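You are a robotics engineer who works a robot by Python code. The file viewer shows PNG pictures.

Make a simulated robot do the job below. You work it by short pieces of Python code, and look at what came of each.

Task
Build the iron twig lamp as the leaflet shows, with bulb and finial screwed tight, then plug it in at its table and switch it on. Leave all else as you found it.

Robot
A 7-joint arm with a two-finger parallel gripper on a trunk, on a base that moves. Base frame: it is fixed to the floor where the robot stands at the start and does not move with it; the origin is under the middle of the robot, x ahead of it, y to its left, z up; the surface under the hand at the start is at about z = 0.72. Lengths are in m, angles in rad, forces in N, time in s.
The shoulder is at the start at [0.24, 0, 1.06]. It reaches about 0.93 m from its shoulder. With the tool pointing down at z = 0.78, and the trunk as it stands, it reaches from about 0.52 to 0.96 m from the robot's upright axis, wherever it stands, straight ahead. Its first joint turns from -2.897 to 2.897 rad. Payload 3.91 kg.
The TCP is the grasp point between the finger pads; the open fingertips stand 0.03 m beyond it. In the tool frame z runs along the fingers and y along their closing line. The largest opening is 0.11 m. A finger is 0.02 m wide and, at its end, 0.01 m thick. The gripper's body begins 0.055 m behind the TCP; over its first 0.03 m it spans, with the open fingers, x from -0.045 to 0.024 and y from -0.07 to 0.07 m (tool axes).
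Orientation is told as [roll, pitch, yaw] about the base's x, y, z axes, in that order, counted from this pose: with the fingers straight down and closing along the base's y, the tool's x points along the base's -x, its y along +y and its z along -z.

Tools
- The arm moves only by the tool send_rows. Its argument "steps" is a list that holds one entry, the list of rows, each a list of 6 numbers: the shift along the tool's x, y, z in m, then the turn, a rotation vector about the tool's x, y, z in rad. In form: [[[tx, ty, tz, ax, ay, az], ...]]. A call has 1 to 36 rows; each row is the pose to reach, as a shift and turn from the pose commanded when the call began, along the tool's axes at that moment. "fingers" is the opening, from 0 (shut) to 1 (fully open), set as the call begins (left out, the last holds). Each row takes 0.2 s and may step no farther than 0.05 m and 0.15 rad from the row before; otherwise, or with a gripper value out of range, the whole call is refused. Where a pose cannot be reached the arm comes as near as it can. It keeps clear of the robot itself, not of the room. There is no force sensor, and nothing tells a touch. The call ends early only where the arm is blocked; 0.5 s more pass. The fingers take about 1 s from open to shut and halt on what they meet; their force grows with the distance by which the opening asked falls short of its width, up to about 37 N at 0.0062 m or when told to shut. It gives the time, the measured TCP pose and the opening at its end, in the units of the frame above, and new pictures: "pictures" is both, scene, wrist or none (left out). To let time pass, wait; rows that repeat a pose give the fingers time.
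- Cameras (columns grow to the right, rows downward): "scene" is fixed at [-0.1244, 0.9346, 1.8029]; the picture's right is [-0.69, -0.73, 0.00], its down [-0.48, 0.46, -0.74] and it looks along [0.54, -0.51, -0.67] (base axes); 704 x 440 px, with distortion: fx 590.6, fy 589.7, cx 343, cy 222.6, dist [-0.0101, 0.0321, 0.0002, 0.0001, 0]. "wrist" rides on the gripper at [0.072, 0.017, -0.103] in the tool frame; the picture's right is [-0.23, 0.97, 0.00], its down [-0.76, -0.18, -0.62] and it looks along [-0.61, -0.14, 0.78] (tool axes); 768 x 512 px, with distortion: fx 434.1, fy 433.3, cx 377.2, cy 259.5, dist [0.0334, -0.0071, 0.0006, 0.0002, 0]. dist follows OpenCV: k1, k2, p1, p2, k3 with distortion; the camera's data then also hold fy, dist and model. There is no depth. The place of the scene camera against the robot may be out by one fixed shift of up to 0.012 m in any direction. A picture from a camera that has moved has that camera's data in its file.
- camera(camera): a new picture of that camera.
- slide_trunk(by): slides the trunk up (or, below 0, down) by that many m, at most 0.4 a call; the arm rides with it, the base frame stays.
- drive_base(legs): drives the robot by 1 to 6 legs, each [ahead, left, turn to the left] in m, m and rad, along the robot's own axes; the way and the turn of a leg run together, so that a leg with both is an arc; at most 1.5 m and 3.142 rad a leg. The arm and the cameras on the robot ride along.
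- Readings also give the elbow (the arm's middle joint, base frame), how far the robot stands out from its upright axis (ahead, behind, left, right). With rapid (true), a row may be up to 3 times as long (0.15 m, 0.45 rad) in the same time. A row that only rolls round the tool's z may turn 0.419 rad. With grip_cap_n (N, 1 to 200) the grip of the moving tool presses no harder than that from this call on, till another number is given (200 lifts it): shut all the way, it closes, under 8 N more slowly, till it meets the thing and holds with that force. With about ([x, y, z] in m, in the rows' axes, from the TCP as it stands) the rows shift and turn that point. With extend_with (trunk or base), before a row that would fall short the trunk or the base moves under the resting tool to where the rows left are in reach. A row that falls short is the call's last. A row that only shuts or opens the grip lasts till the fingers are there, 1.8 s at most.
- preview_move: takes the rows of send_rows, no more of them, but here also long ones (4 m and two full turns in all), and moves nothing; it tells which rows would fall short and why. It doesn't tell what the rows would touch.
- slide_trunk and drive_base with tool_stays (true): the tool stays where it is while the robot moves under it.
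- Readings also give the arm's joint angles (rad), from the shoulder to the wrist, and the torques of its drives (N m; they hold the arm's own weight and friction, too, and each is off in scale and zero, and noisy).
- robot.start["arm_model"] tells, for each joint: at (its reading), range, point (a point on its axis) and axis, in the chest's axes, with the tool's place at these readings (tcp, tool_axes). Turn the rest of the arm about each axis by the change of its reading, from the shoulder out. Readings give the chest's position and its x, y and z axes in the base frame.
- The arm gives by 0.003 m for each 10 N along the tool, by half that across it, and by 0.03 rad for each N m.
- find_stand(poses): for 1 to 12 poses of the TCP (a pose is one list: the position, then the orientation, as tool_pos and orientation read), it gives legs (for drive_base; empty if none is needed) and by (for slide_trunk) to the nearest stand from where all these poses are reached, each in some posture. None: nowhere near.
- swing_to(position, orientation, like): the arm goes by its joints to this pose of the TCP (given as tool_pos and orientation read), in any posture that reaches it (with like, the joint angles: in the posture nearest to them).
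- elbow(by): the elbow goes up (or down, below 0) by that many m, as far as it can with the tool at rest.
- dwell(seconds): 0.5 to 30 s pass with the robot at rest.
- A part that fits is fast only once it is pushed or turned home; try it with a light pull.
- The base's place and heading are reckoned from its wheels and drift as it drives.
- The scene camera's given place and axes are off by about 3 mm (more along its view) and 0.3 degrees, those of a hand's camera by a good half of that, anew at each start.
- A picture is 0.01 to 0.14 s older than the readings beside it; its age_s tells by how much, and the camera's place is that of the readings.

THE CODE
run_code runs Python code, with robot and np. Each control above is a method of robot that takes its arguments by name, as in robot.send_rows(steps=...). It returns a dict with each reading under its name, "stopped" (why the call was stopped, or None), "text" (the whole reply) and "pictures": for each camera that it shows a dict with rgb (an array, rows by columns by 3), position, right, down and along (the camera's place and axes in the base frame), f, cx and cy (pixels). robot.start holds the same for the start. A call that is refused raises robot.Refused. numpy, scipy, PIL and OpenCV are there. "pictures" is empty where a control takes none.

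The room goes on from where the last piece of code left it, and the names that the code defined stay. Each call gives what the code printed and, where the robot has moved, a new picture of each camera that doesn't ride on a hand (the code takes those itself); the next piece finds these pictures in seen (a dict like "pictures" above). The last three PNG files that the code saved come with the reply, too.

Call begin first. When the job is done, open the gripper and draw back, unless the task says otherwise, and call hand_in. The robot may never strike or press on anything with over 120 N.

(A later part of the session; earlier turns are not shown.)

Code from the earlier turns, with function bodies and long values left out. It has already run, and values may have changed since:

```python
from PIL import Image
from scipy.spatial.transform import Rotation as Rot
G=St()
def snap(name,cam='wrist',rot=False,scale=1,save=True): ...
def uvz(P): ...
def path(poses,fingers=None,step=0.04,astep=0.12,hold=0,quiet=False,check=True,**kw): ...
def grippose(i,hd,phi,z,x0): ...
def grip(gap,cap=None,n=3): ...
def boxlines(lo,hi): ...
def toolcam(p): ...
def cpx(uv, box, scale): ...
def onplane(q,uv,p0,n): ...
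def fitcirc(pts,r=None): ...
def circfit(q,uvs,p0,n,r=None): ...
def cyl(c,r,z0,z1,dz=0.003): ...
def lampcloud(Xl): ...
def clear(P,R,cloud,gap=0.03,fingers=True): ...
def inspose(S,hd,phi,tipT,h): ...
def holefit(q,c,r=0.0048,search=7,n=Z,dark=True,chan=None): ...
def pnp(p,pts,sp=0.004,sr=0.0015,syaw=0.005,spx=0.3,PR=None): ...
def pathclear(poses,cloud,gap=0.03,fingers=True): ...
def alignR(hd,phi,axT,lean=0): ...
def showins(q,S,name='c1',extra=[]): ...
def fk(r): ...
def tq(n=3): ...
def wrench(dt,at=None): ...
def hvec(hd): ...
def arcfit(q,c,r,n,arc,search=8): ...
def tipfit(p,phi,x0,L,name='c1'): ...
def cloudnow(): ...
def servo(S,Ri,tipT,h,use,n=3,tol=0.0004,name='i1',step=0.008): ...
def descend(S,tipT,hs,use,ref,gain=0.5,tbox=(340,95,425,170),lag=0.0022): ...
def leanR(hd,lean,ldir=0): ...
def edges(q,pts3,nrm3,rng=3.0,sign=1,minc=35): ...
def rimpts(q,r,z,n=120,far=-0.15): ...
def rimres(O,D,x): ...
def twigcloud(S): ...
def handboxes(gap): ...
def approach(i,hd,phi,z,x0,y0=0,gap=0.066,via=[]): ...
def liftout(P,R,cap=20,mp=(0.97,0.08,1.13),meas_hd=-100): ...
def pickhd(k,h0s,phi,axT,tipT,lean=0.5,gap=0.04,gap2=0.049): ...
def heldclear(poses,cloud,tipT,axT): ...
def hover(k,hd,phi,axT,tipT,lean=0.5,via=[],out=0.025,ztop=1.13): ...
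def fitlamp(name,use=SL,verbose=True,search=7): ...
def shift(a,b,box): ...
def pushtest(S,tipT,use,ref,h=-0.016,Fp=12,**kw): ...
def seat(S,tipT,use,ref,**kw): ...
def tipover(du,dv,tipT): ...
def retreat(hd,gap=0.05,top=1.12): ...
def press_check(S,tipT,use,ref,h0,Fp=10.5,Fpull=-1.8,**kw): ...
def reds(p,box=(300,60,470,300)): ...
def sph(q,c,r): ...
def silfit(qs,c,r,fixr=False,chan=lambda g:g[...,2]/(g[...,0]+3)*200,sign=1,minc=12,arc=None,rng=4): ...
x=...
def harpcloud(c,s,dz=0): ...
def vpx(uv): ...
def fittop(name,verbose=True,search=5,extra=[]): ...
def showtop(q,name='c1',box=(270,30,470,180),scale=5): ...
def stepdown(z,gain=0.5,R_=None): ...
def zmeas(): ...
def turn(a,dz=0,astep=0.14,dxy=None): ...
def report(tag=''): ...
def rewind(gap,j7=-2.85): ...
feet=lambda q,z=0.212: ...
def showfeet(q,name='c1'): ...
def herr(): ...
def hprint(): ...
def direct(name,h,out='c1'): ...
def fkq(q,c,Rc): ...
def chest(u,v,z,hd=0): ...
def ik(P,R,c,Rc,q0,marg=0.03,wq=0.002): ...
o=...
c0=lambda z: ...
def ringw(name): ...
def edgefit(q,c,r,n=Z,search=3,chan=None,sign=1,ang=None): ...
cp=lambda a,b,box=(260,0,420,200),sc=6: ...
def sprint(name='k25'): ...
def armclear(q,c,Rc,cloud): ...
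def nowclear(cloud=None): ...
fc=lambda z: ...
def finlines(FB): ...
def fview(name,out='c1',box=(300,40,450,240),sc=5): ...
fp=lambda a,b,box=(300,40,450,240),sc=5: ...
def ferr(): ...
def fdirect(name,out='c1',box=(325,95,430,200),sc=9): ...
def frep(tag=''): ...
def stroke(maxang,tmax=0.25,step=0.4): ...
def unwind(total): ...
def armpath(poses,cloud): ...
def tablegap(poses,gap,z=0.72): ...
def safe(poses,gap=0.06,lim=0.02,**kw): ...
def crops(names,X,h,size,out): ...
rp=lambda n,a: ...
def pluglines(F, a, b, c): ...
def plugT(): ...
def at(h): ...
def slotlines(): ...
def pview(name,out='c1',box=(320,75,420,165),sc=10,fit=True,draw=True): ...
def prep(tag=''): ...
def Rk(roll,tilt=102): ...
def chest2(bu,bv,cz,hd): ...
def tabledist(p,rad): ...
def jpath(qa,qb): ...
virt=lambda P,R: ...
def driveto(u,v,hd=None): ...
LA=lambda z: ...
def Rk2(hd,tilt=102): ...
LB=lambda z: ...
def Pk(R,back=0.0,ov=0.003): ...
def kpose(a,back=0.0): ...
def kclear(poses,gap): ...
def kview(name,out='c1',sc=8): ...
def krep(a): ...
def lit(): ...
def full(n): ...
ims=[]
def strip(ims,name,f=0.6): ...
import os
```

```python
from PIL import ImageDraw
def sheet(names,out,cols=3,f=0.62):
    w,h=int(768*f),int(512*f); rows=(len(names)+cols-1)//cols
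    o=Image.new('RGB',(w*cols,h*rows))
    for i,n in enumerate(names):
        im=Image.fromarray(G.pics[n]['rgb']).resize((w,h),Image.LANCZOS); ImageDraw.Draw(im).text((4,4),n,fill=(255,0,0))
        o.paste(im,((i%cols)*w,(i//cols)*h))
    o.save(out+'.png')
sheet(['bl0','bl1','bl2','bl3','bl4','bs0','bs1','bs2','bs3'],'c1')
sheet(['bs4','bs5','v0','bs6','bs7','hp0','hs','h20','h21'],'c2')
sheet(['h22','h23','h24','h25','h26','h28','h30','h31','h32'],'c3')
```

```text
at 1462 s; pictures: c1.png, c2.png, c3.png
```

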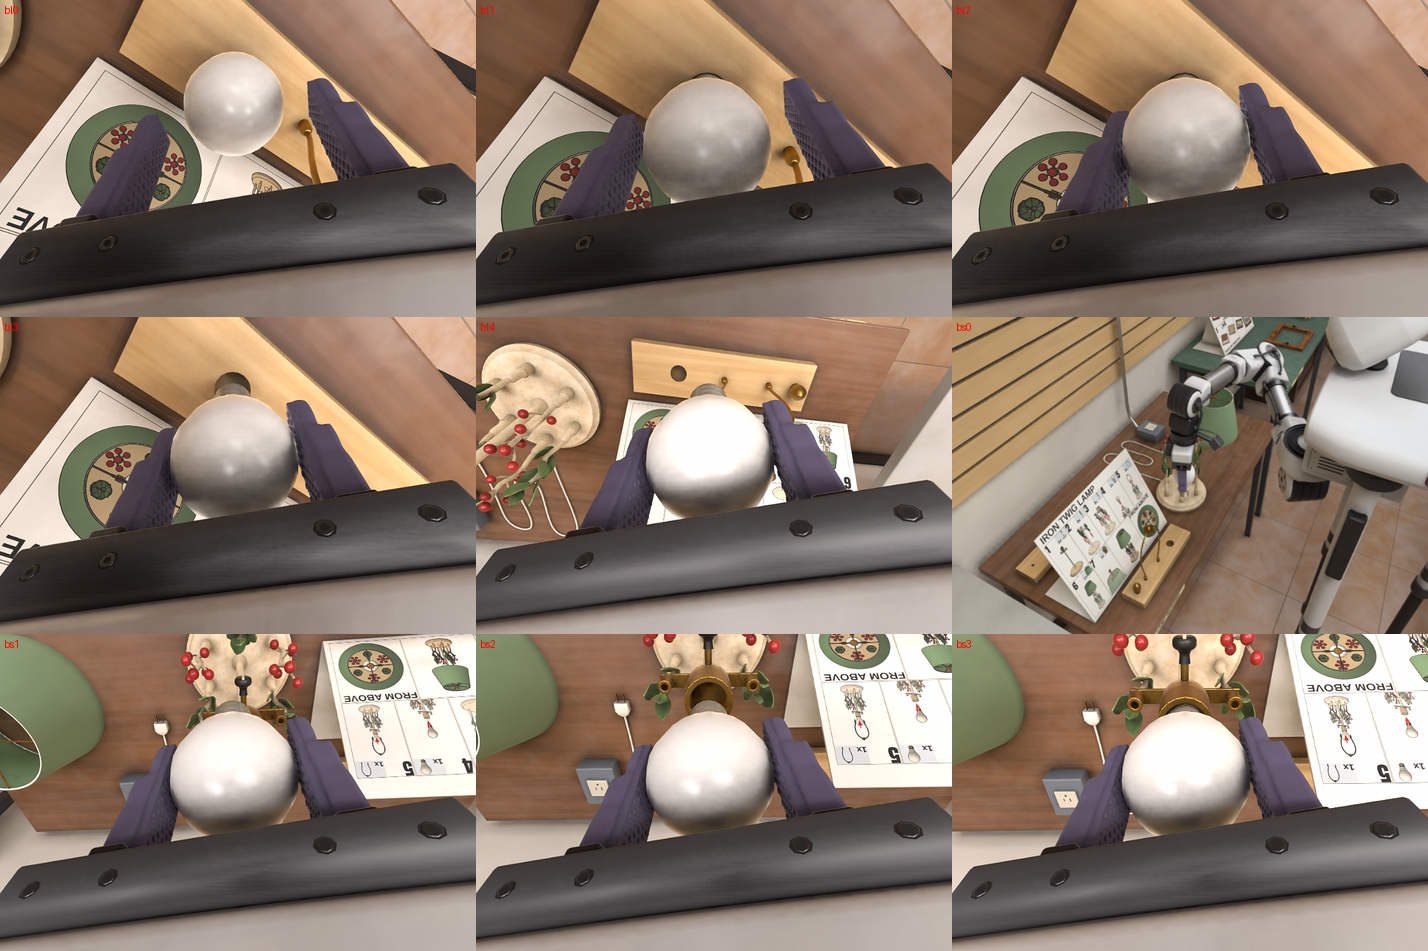

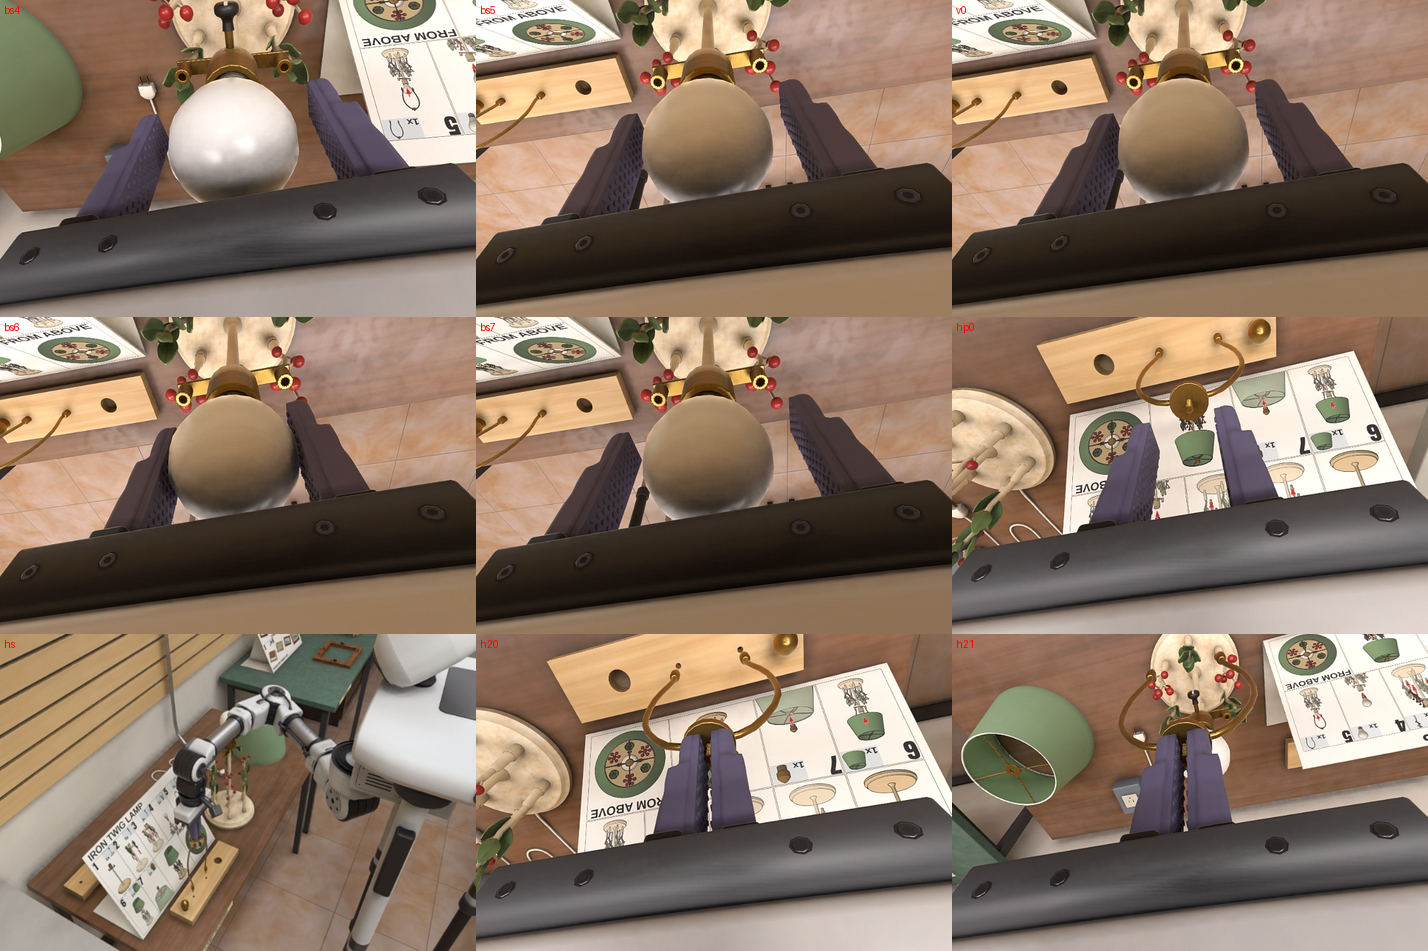

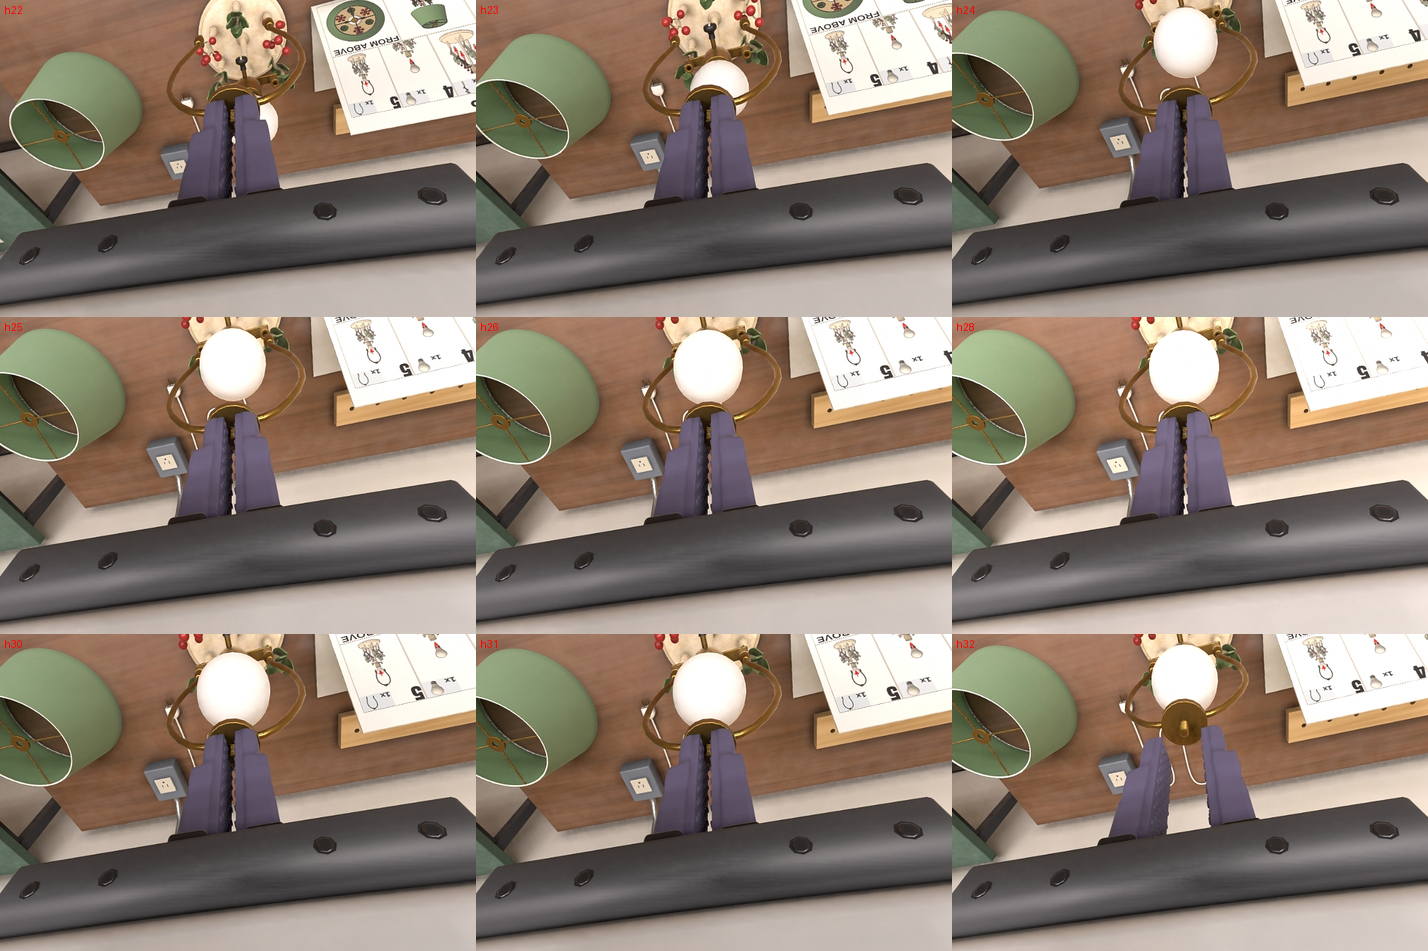

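```python
sheet(['p3','p4','p5','p6','p7','p8','p9','p10','p11'],'c1')
sheet(['p12','p13','p14','p15','p16','p17','p18','p19','w0'],'c2')
sheet(['w7','w8','w9','w10','w11','w12','k2','k4','k5'],'c3')
```

```text
at 1462 s; pictures: c1.png, c2.png, c3.png
```

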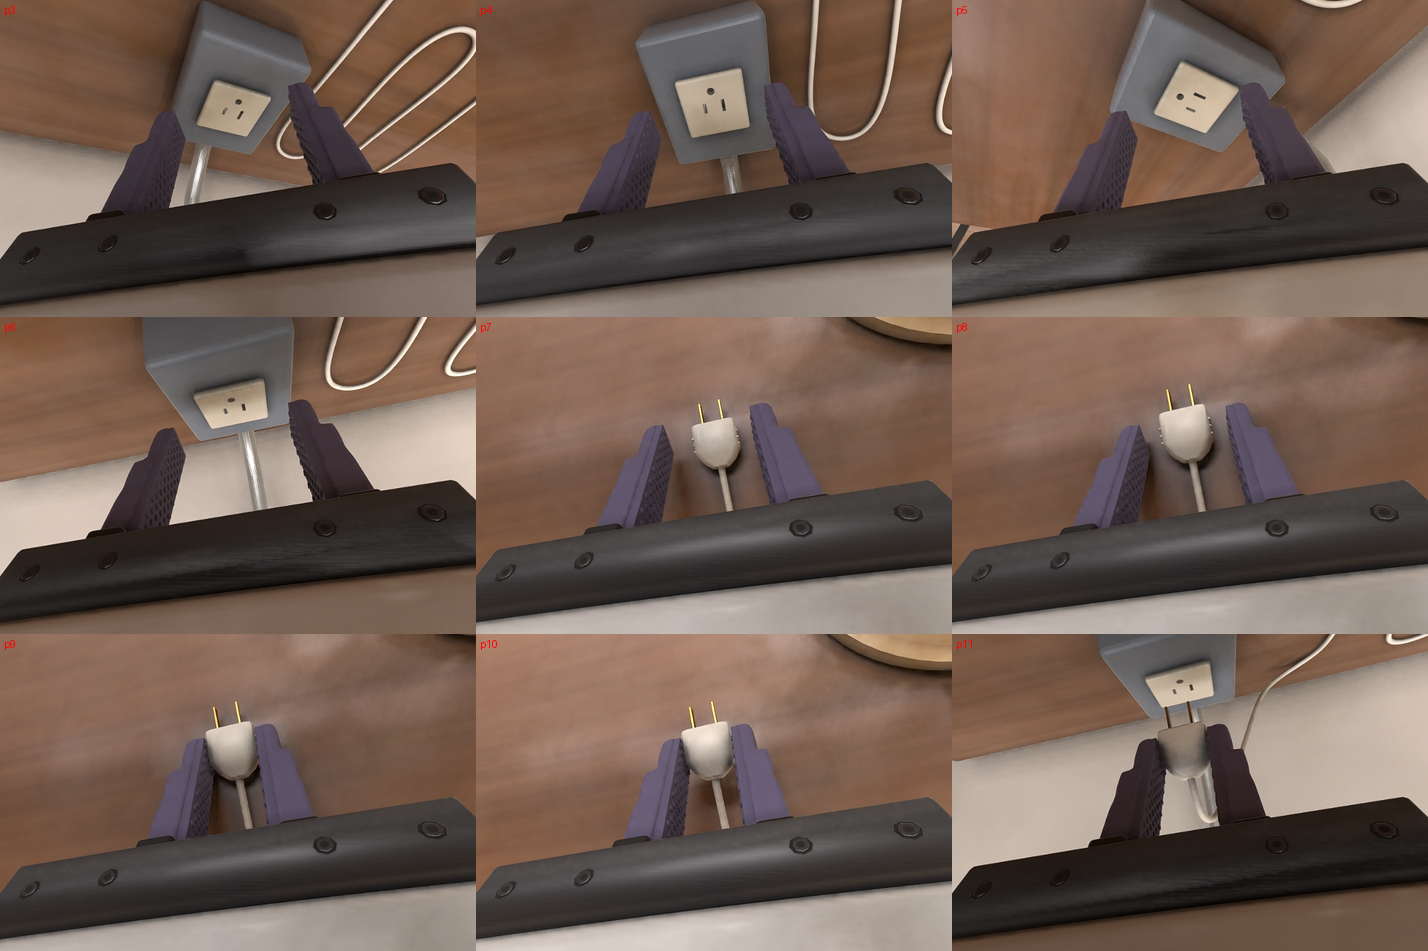

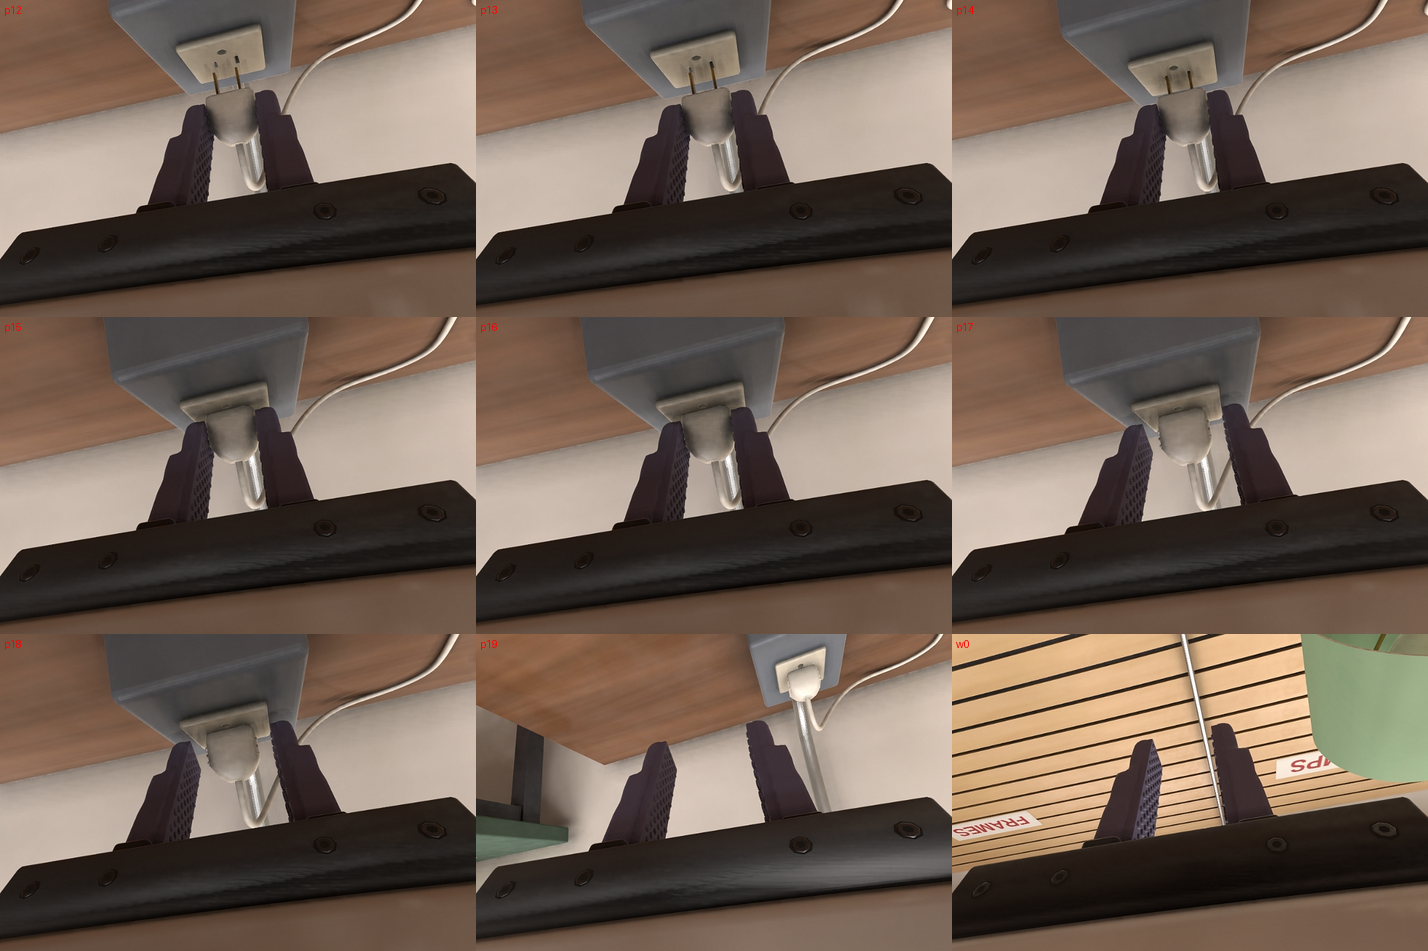

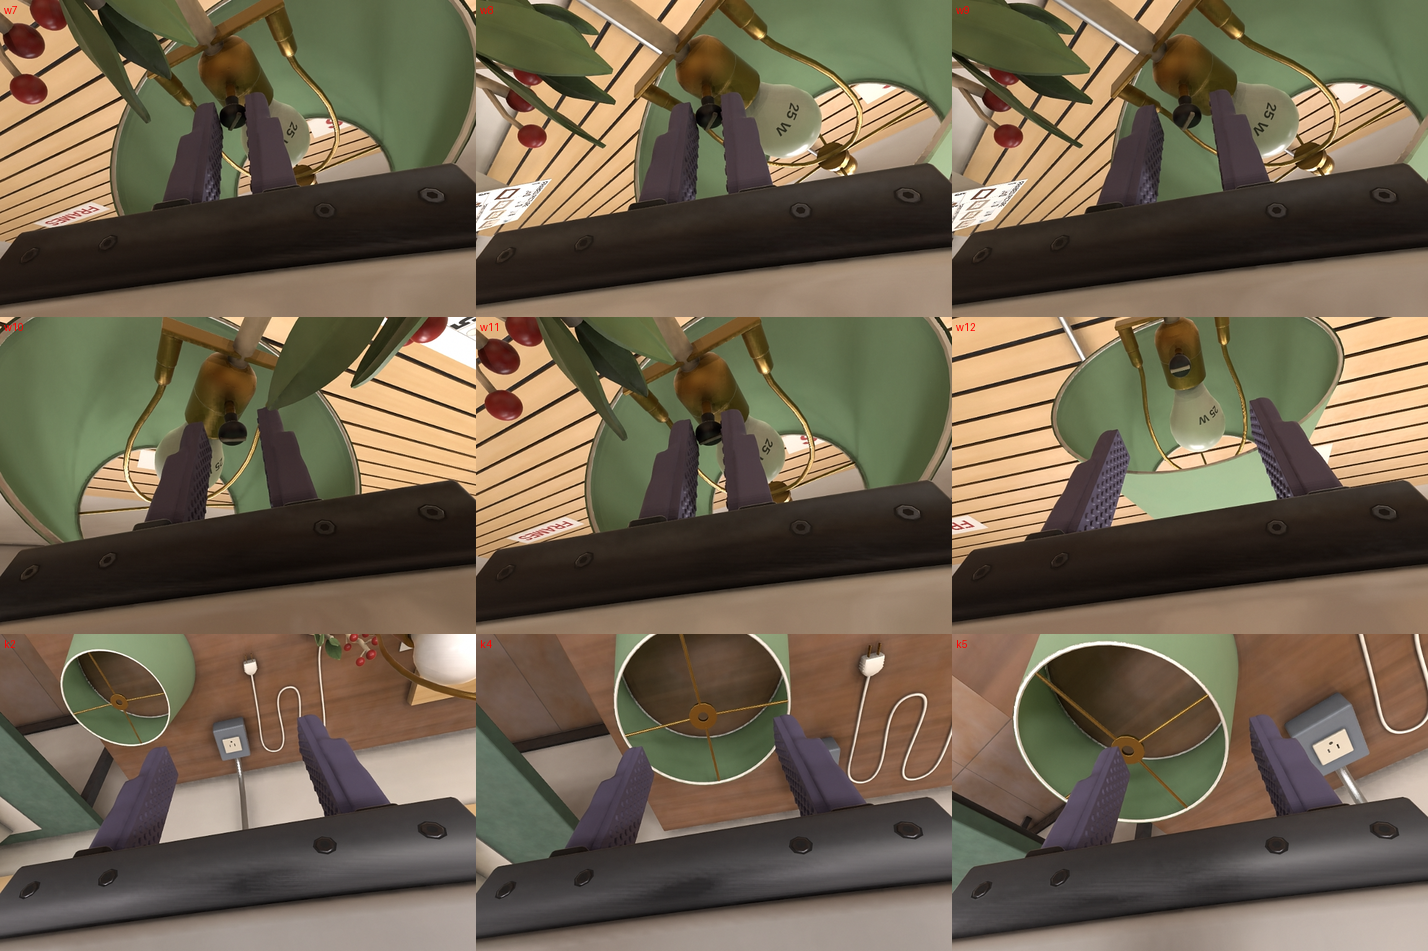

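```python
P12,R12=G.pics['w12']['tool']
print(uvz(P12), uvz(Pk(Rk(0,102),0.075)), Rot.from_matrix(R12@Rk(0,102).T).as_rotvec(), uvz(G.P))
path([(Pk(Rk(0,102),0.075),Rk(0,102))],hold=2)
grip(0.07)
p=snap('w13',save=False)
a=G.pics['w12']['rgb']; b=p['rgb']
Image.fromarray(np.hstack([a[:330,130:660],b[:330,130:660]])).resize((1590,495),Image.LANCZOS).save('c1.png')
for n,im in (('on',a),('off',b)):
    print(n,'bulb',im[170:200,370:395].mean((0,1)).round(1),'shade in',im[60:140,500:560].mean((0,1)).round(1),'wall',im[200:260,20:120].mean((0,1)).round(1))
```

```text
[ 0.5737 -0.0579  1.0032] [ 0.5774 -0.0594  1.0041] [0.002  0.0003 0.0002] [ 0.6238 -0.0599  1.0008]
t=1462.4 pos [0.5616 0.1311 1.0031] ori [-3.139 -1.362 -2.816] gap 0.0283 err mm [-4.   0.8 -1. ] aerr [-0.001  0.    -0.001] stop None
gap asked 0.07 got 0.0698 None
on bulb [155.6 157.4 122.1] shade in [ 99.  113.4  79.8] wall [217.1 174.3 128.5]
off bulb [145.9 147.5 114.9] shade in [ 91.1 104.6  73.3] wall [201.2 161.4 118.9]
at 1464 s; pictures: scene, c1.png
```

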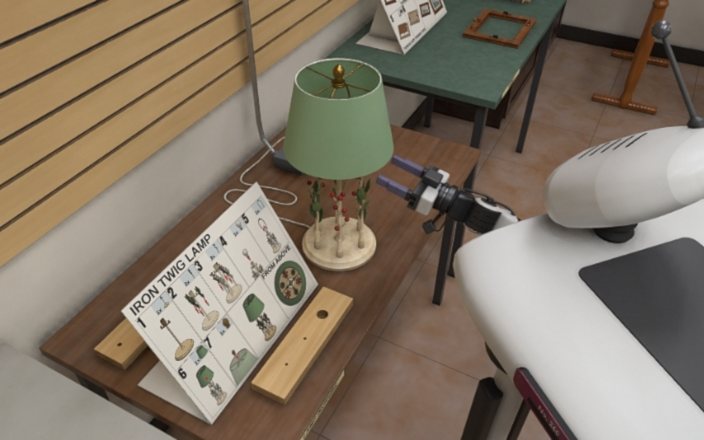

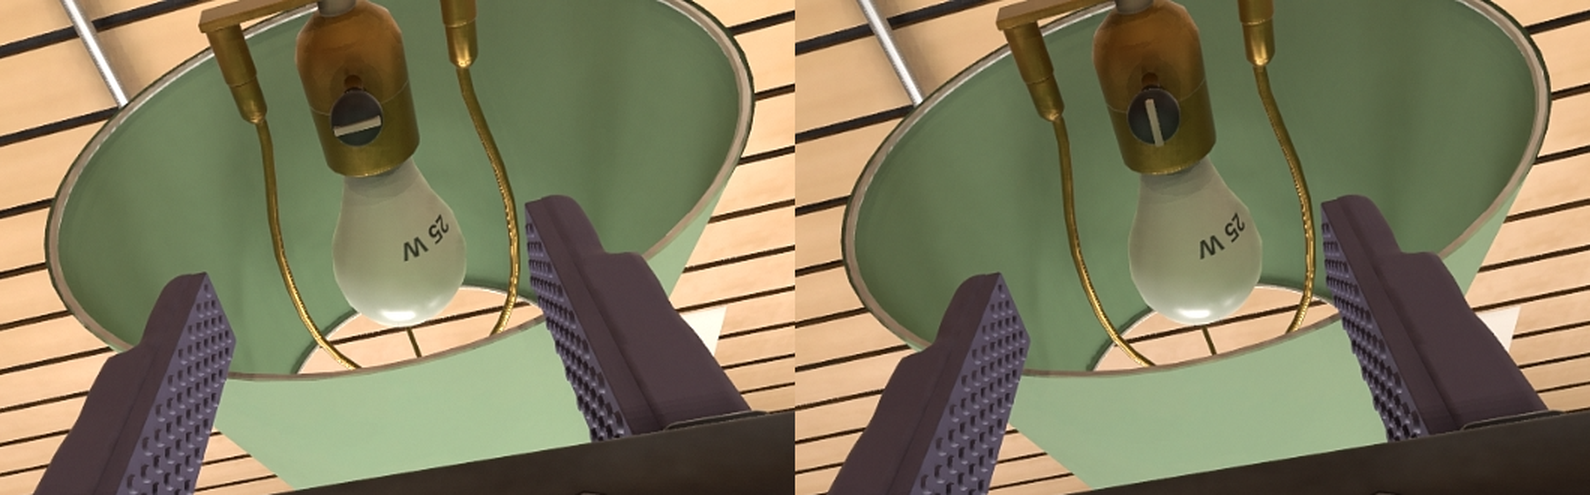

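```python
sheet(['w1','w2','w3','w4','w5','w6','a0','a1','a2'],'c1')
sheet(['a3','a4','a5','a6','a7','a8','b0','b1','b2'],'c2')
Image.fromarray(robot.start['pictures']['scene']['rgb']).resize((1408,880),Image.LANCZOS).save('c3.png')
```

```text
at 1464 s; pictures: c1.png, c2.png, c3.png
```

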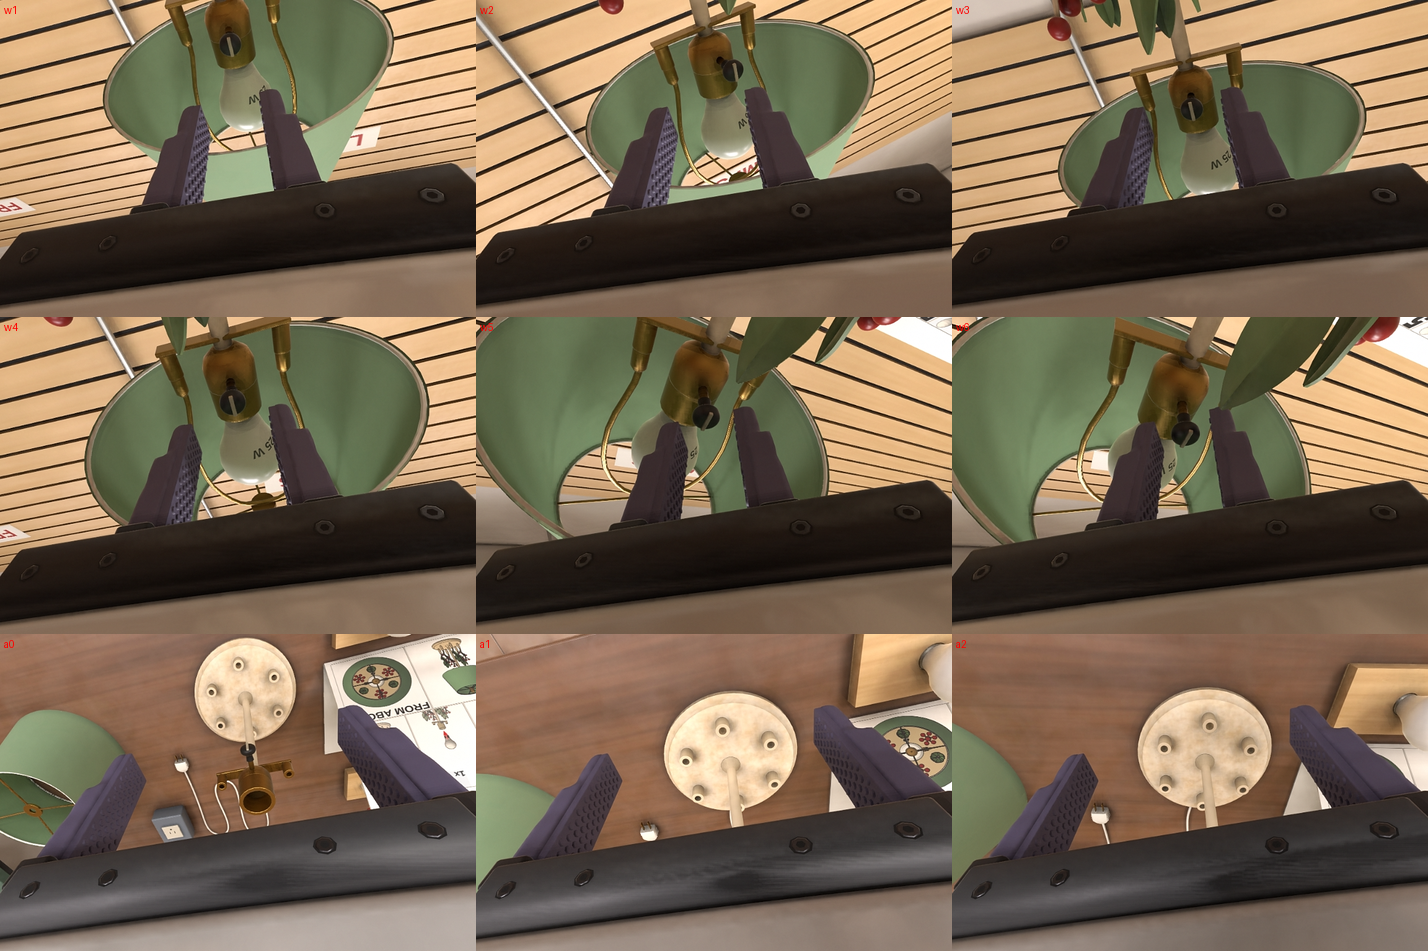

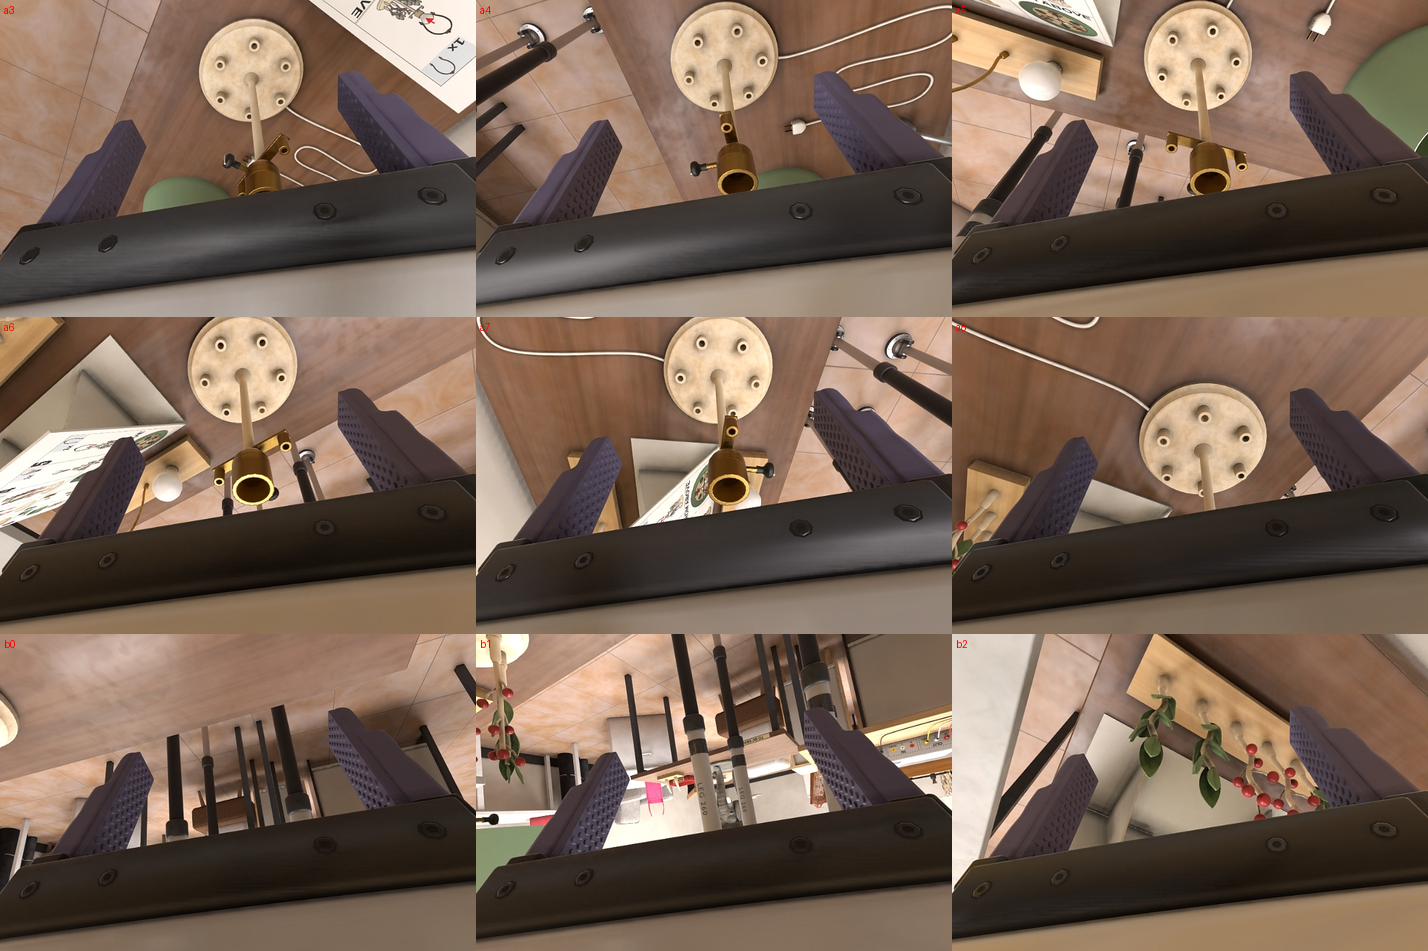

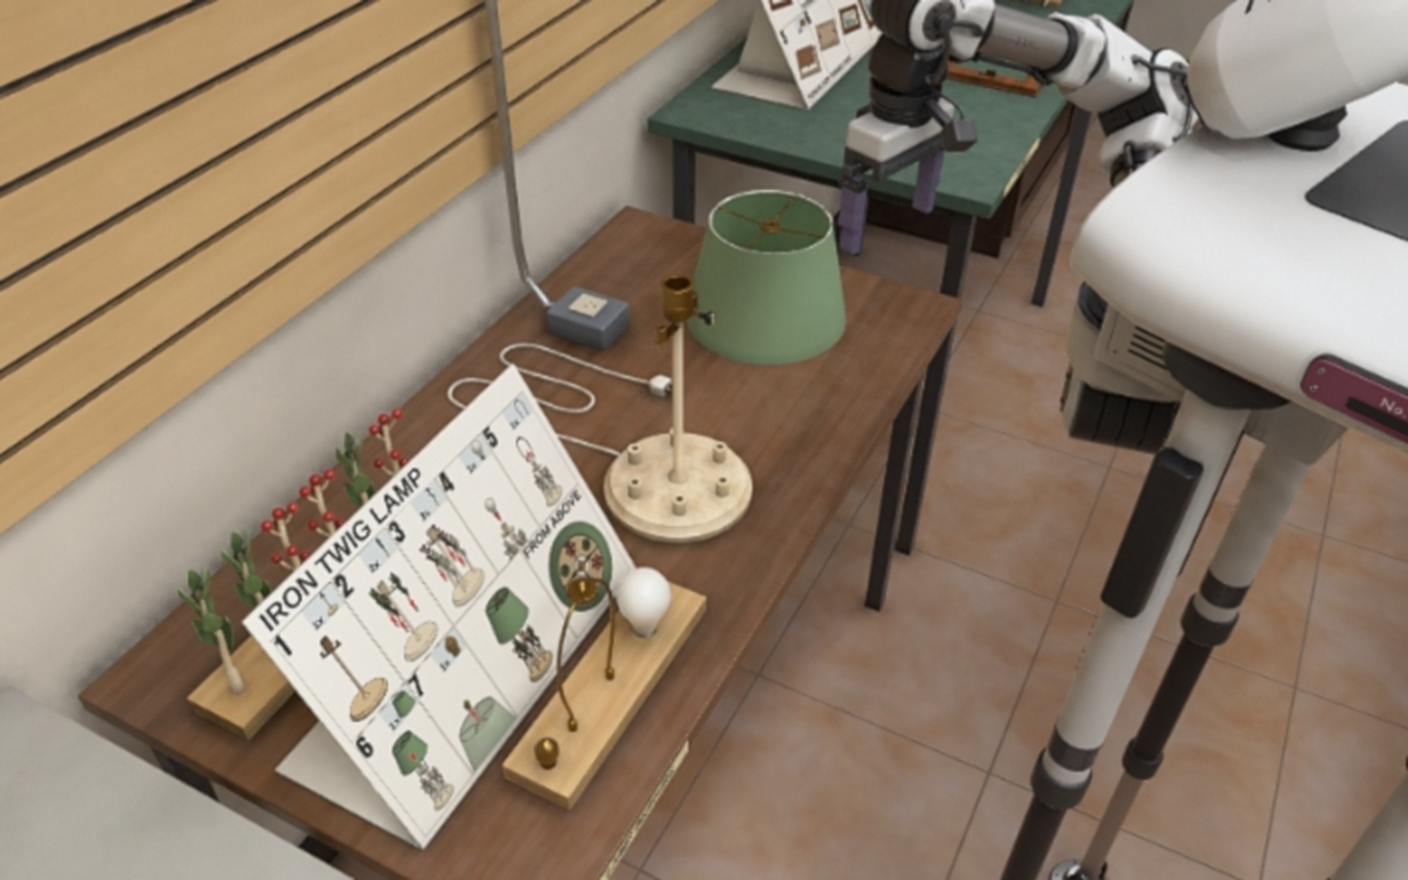

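```python
def zoom(n,box,s,rot=True):
    im=Image.fromarray(G.pics[n]['rgb']).crop(box); im=im.resize((im.width*s,im.height*s),Image.BICUBIC)
    return im.rotate(180) if rot else im
o=Image.new('RGB',(1500,900))
o.paste(zoom('w3',(320,80,445,305),4),(0,0)); o.paste(zoom('w13',(315,0,440,225),4),(500,0)); o.paste(zoom('w2',(335,35,460,260),4),(1000,0)); o.save('c1.png')
for n in ['w3','w13','w2']: print(n,uvz(np.array(G.pics[n]['position'])))
o=Image.new('RGB',(1500,750))
o.paste(zoom('bl3',(300,60,450,210),5,False),(0,0)); o.paste(zoom('bs2',(300,20,450,170),5,False),(750,0)); o.save('c2.png')
o=Image.new('RGB',(1500,750))
o.paste(zoom('bs4',(300,20,450,170),5,False),(0,0)); o.paste(zoom('bs7',(300,20,450,170),5,False),(750,0)); o.save('c3.png')
```

```text
w3 [ 0.5027 -0.0432  0.9267]
w13 [ 0.4895 -0.0423  0.911 ]
w2 [ 0.5061 -0.129   0.9085]
at 1464 s; pictures: c1.png, c2.png, c3.png
```

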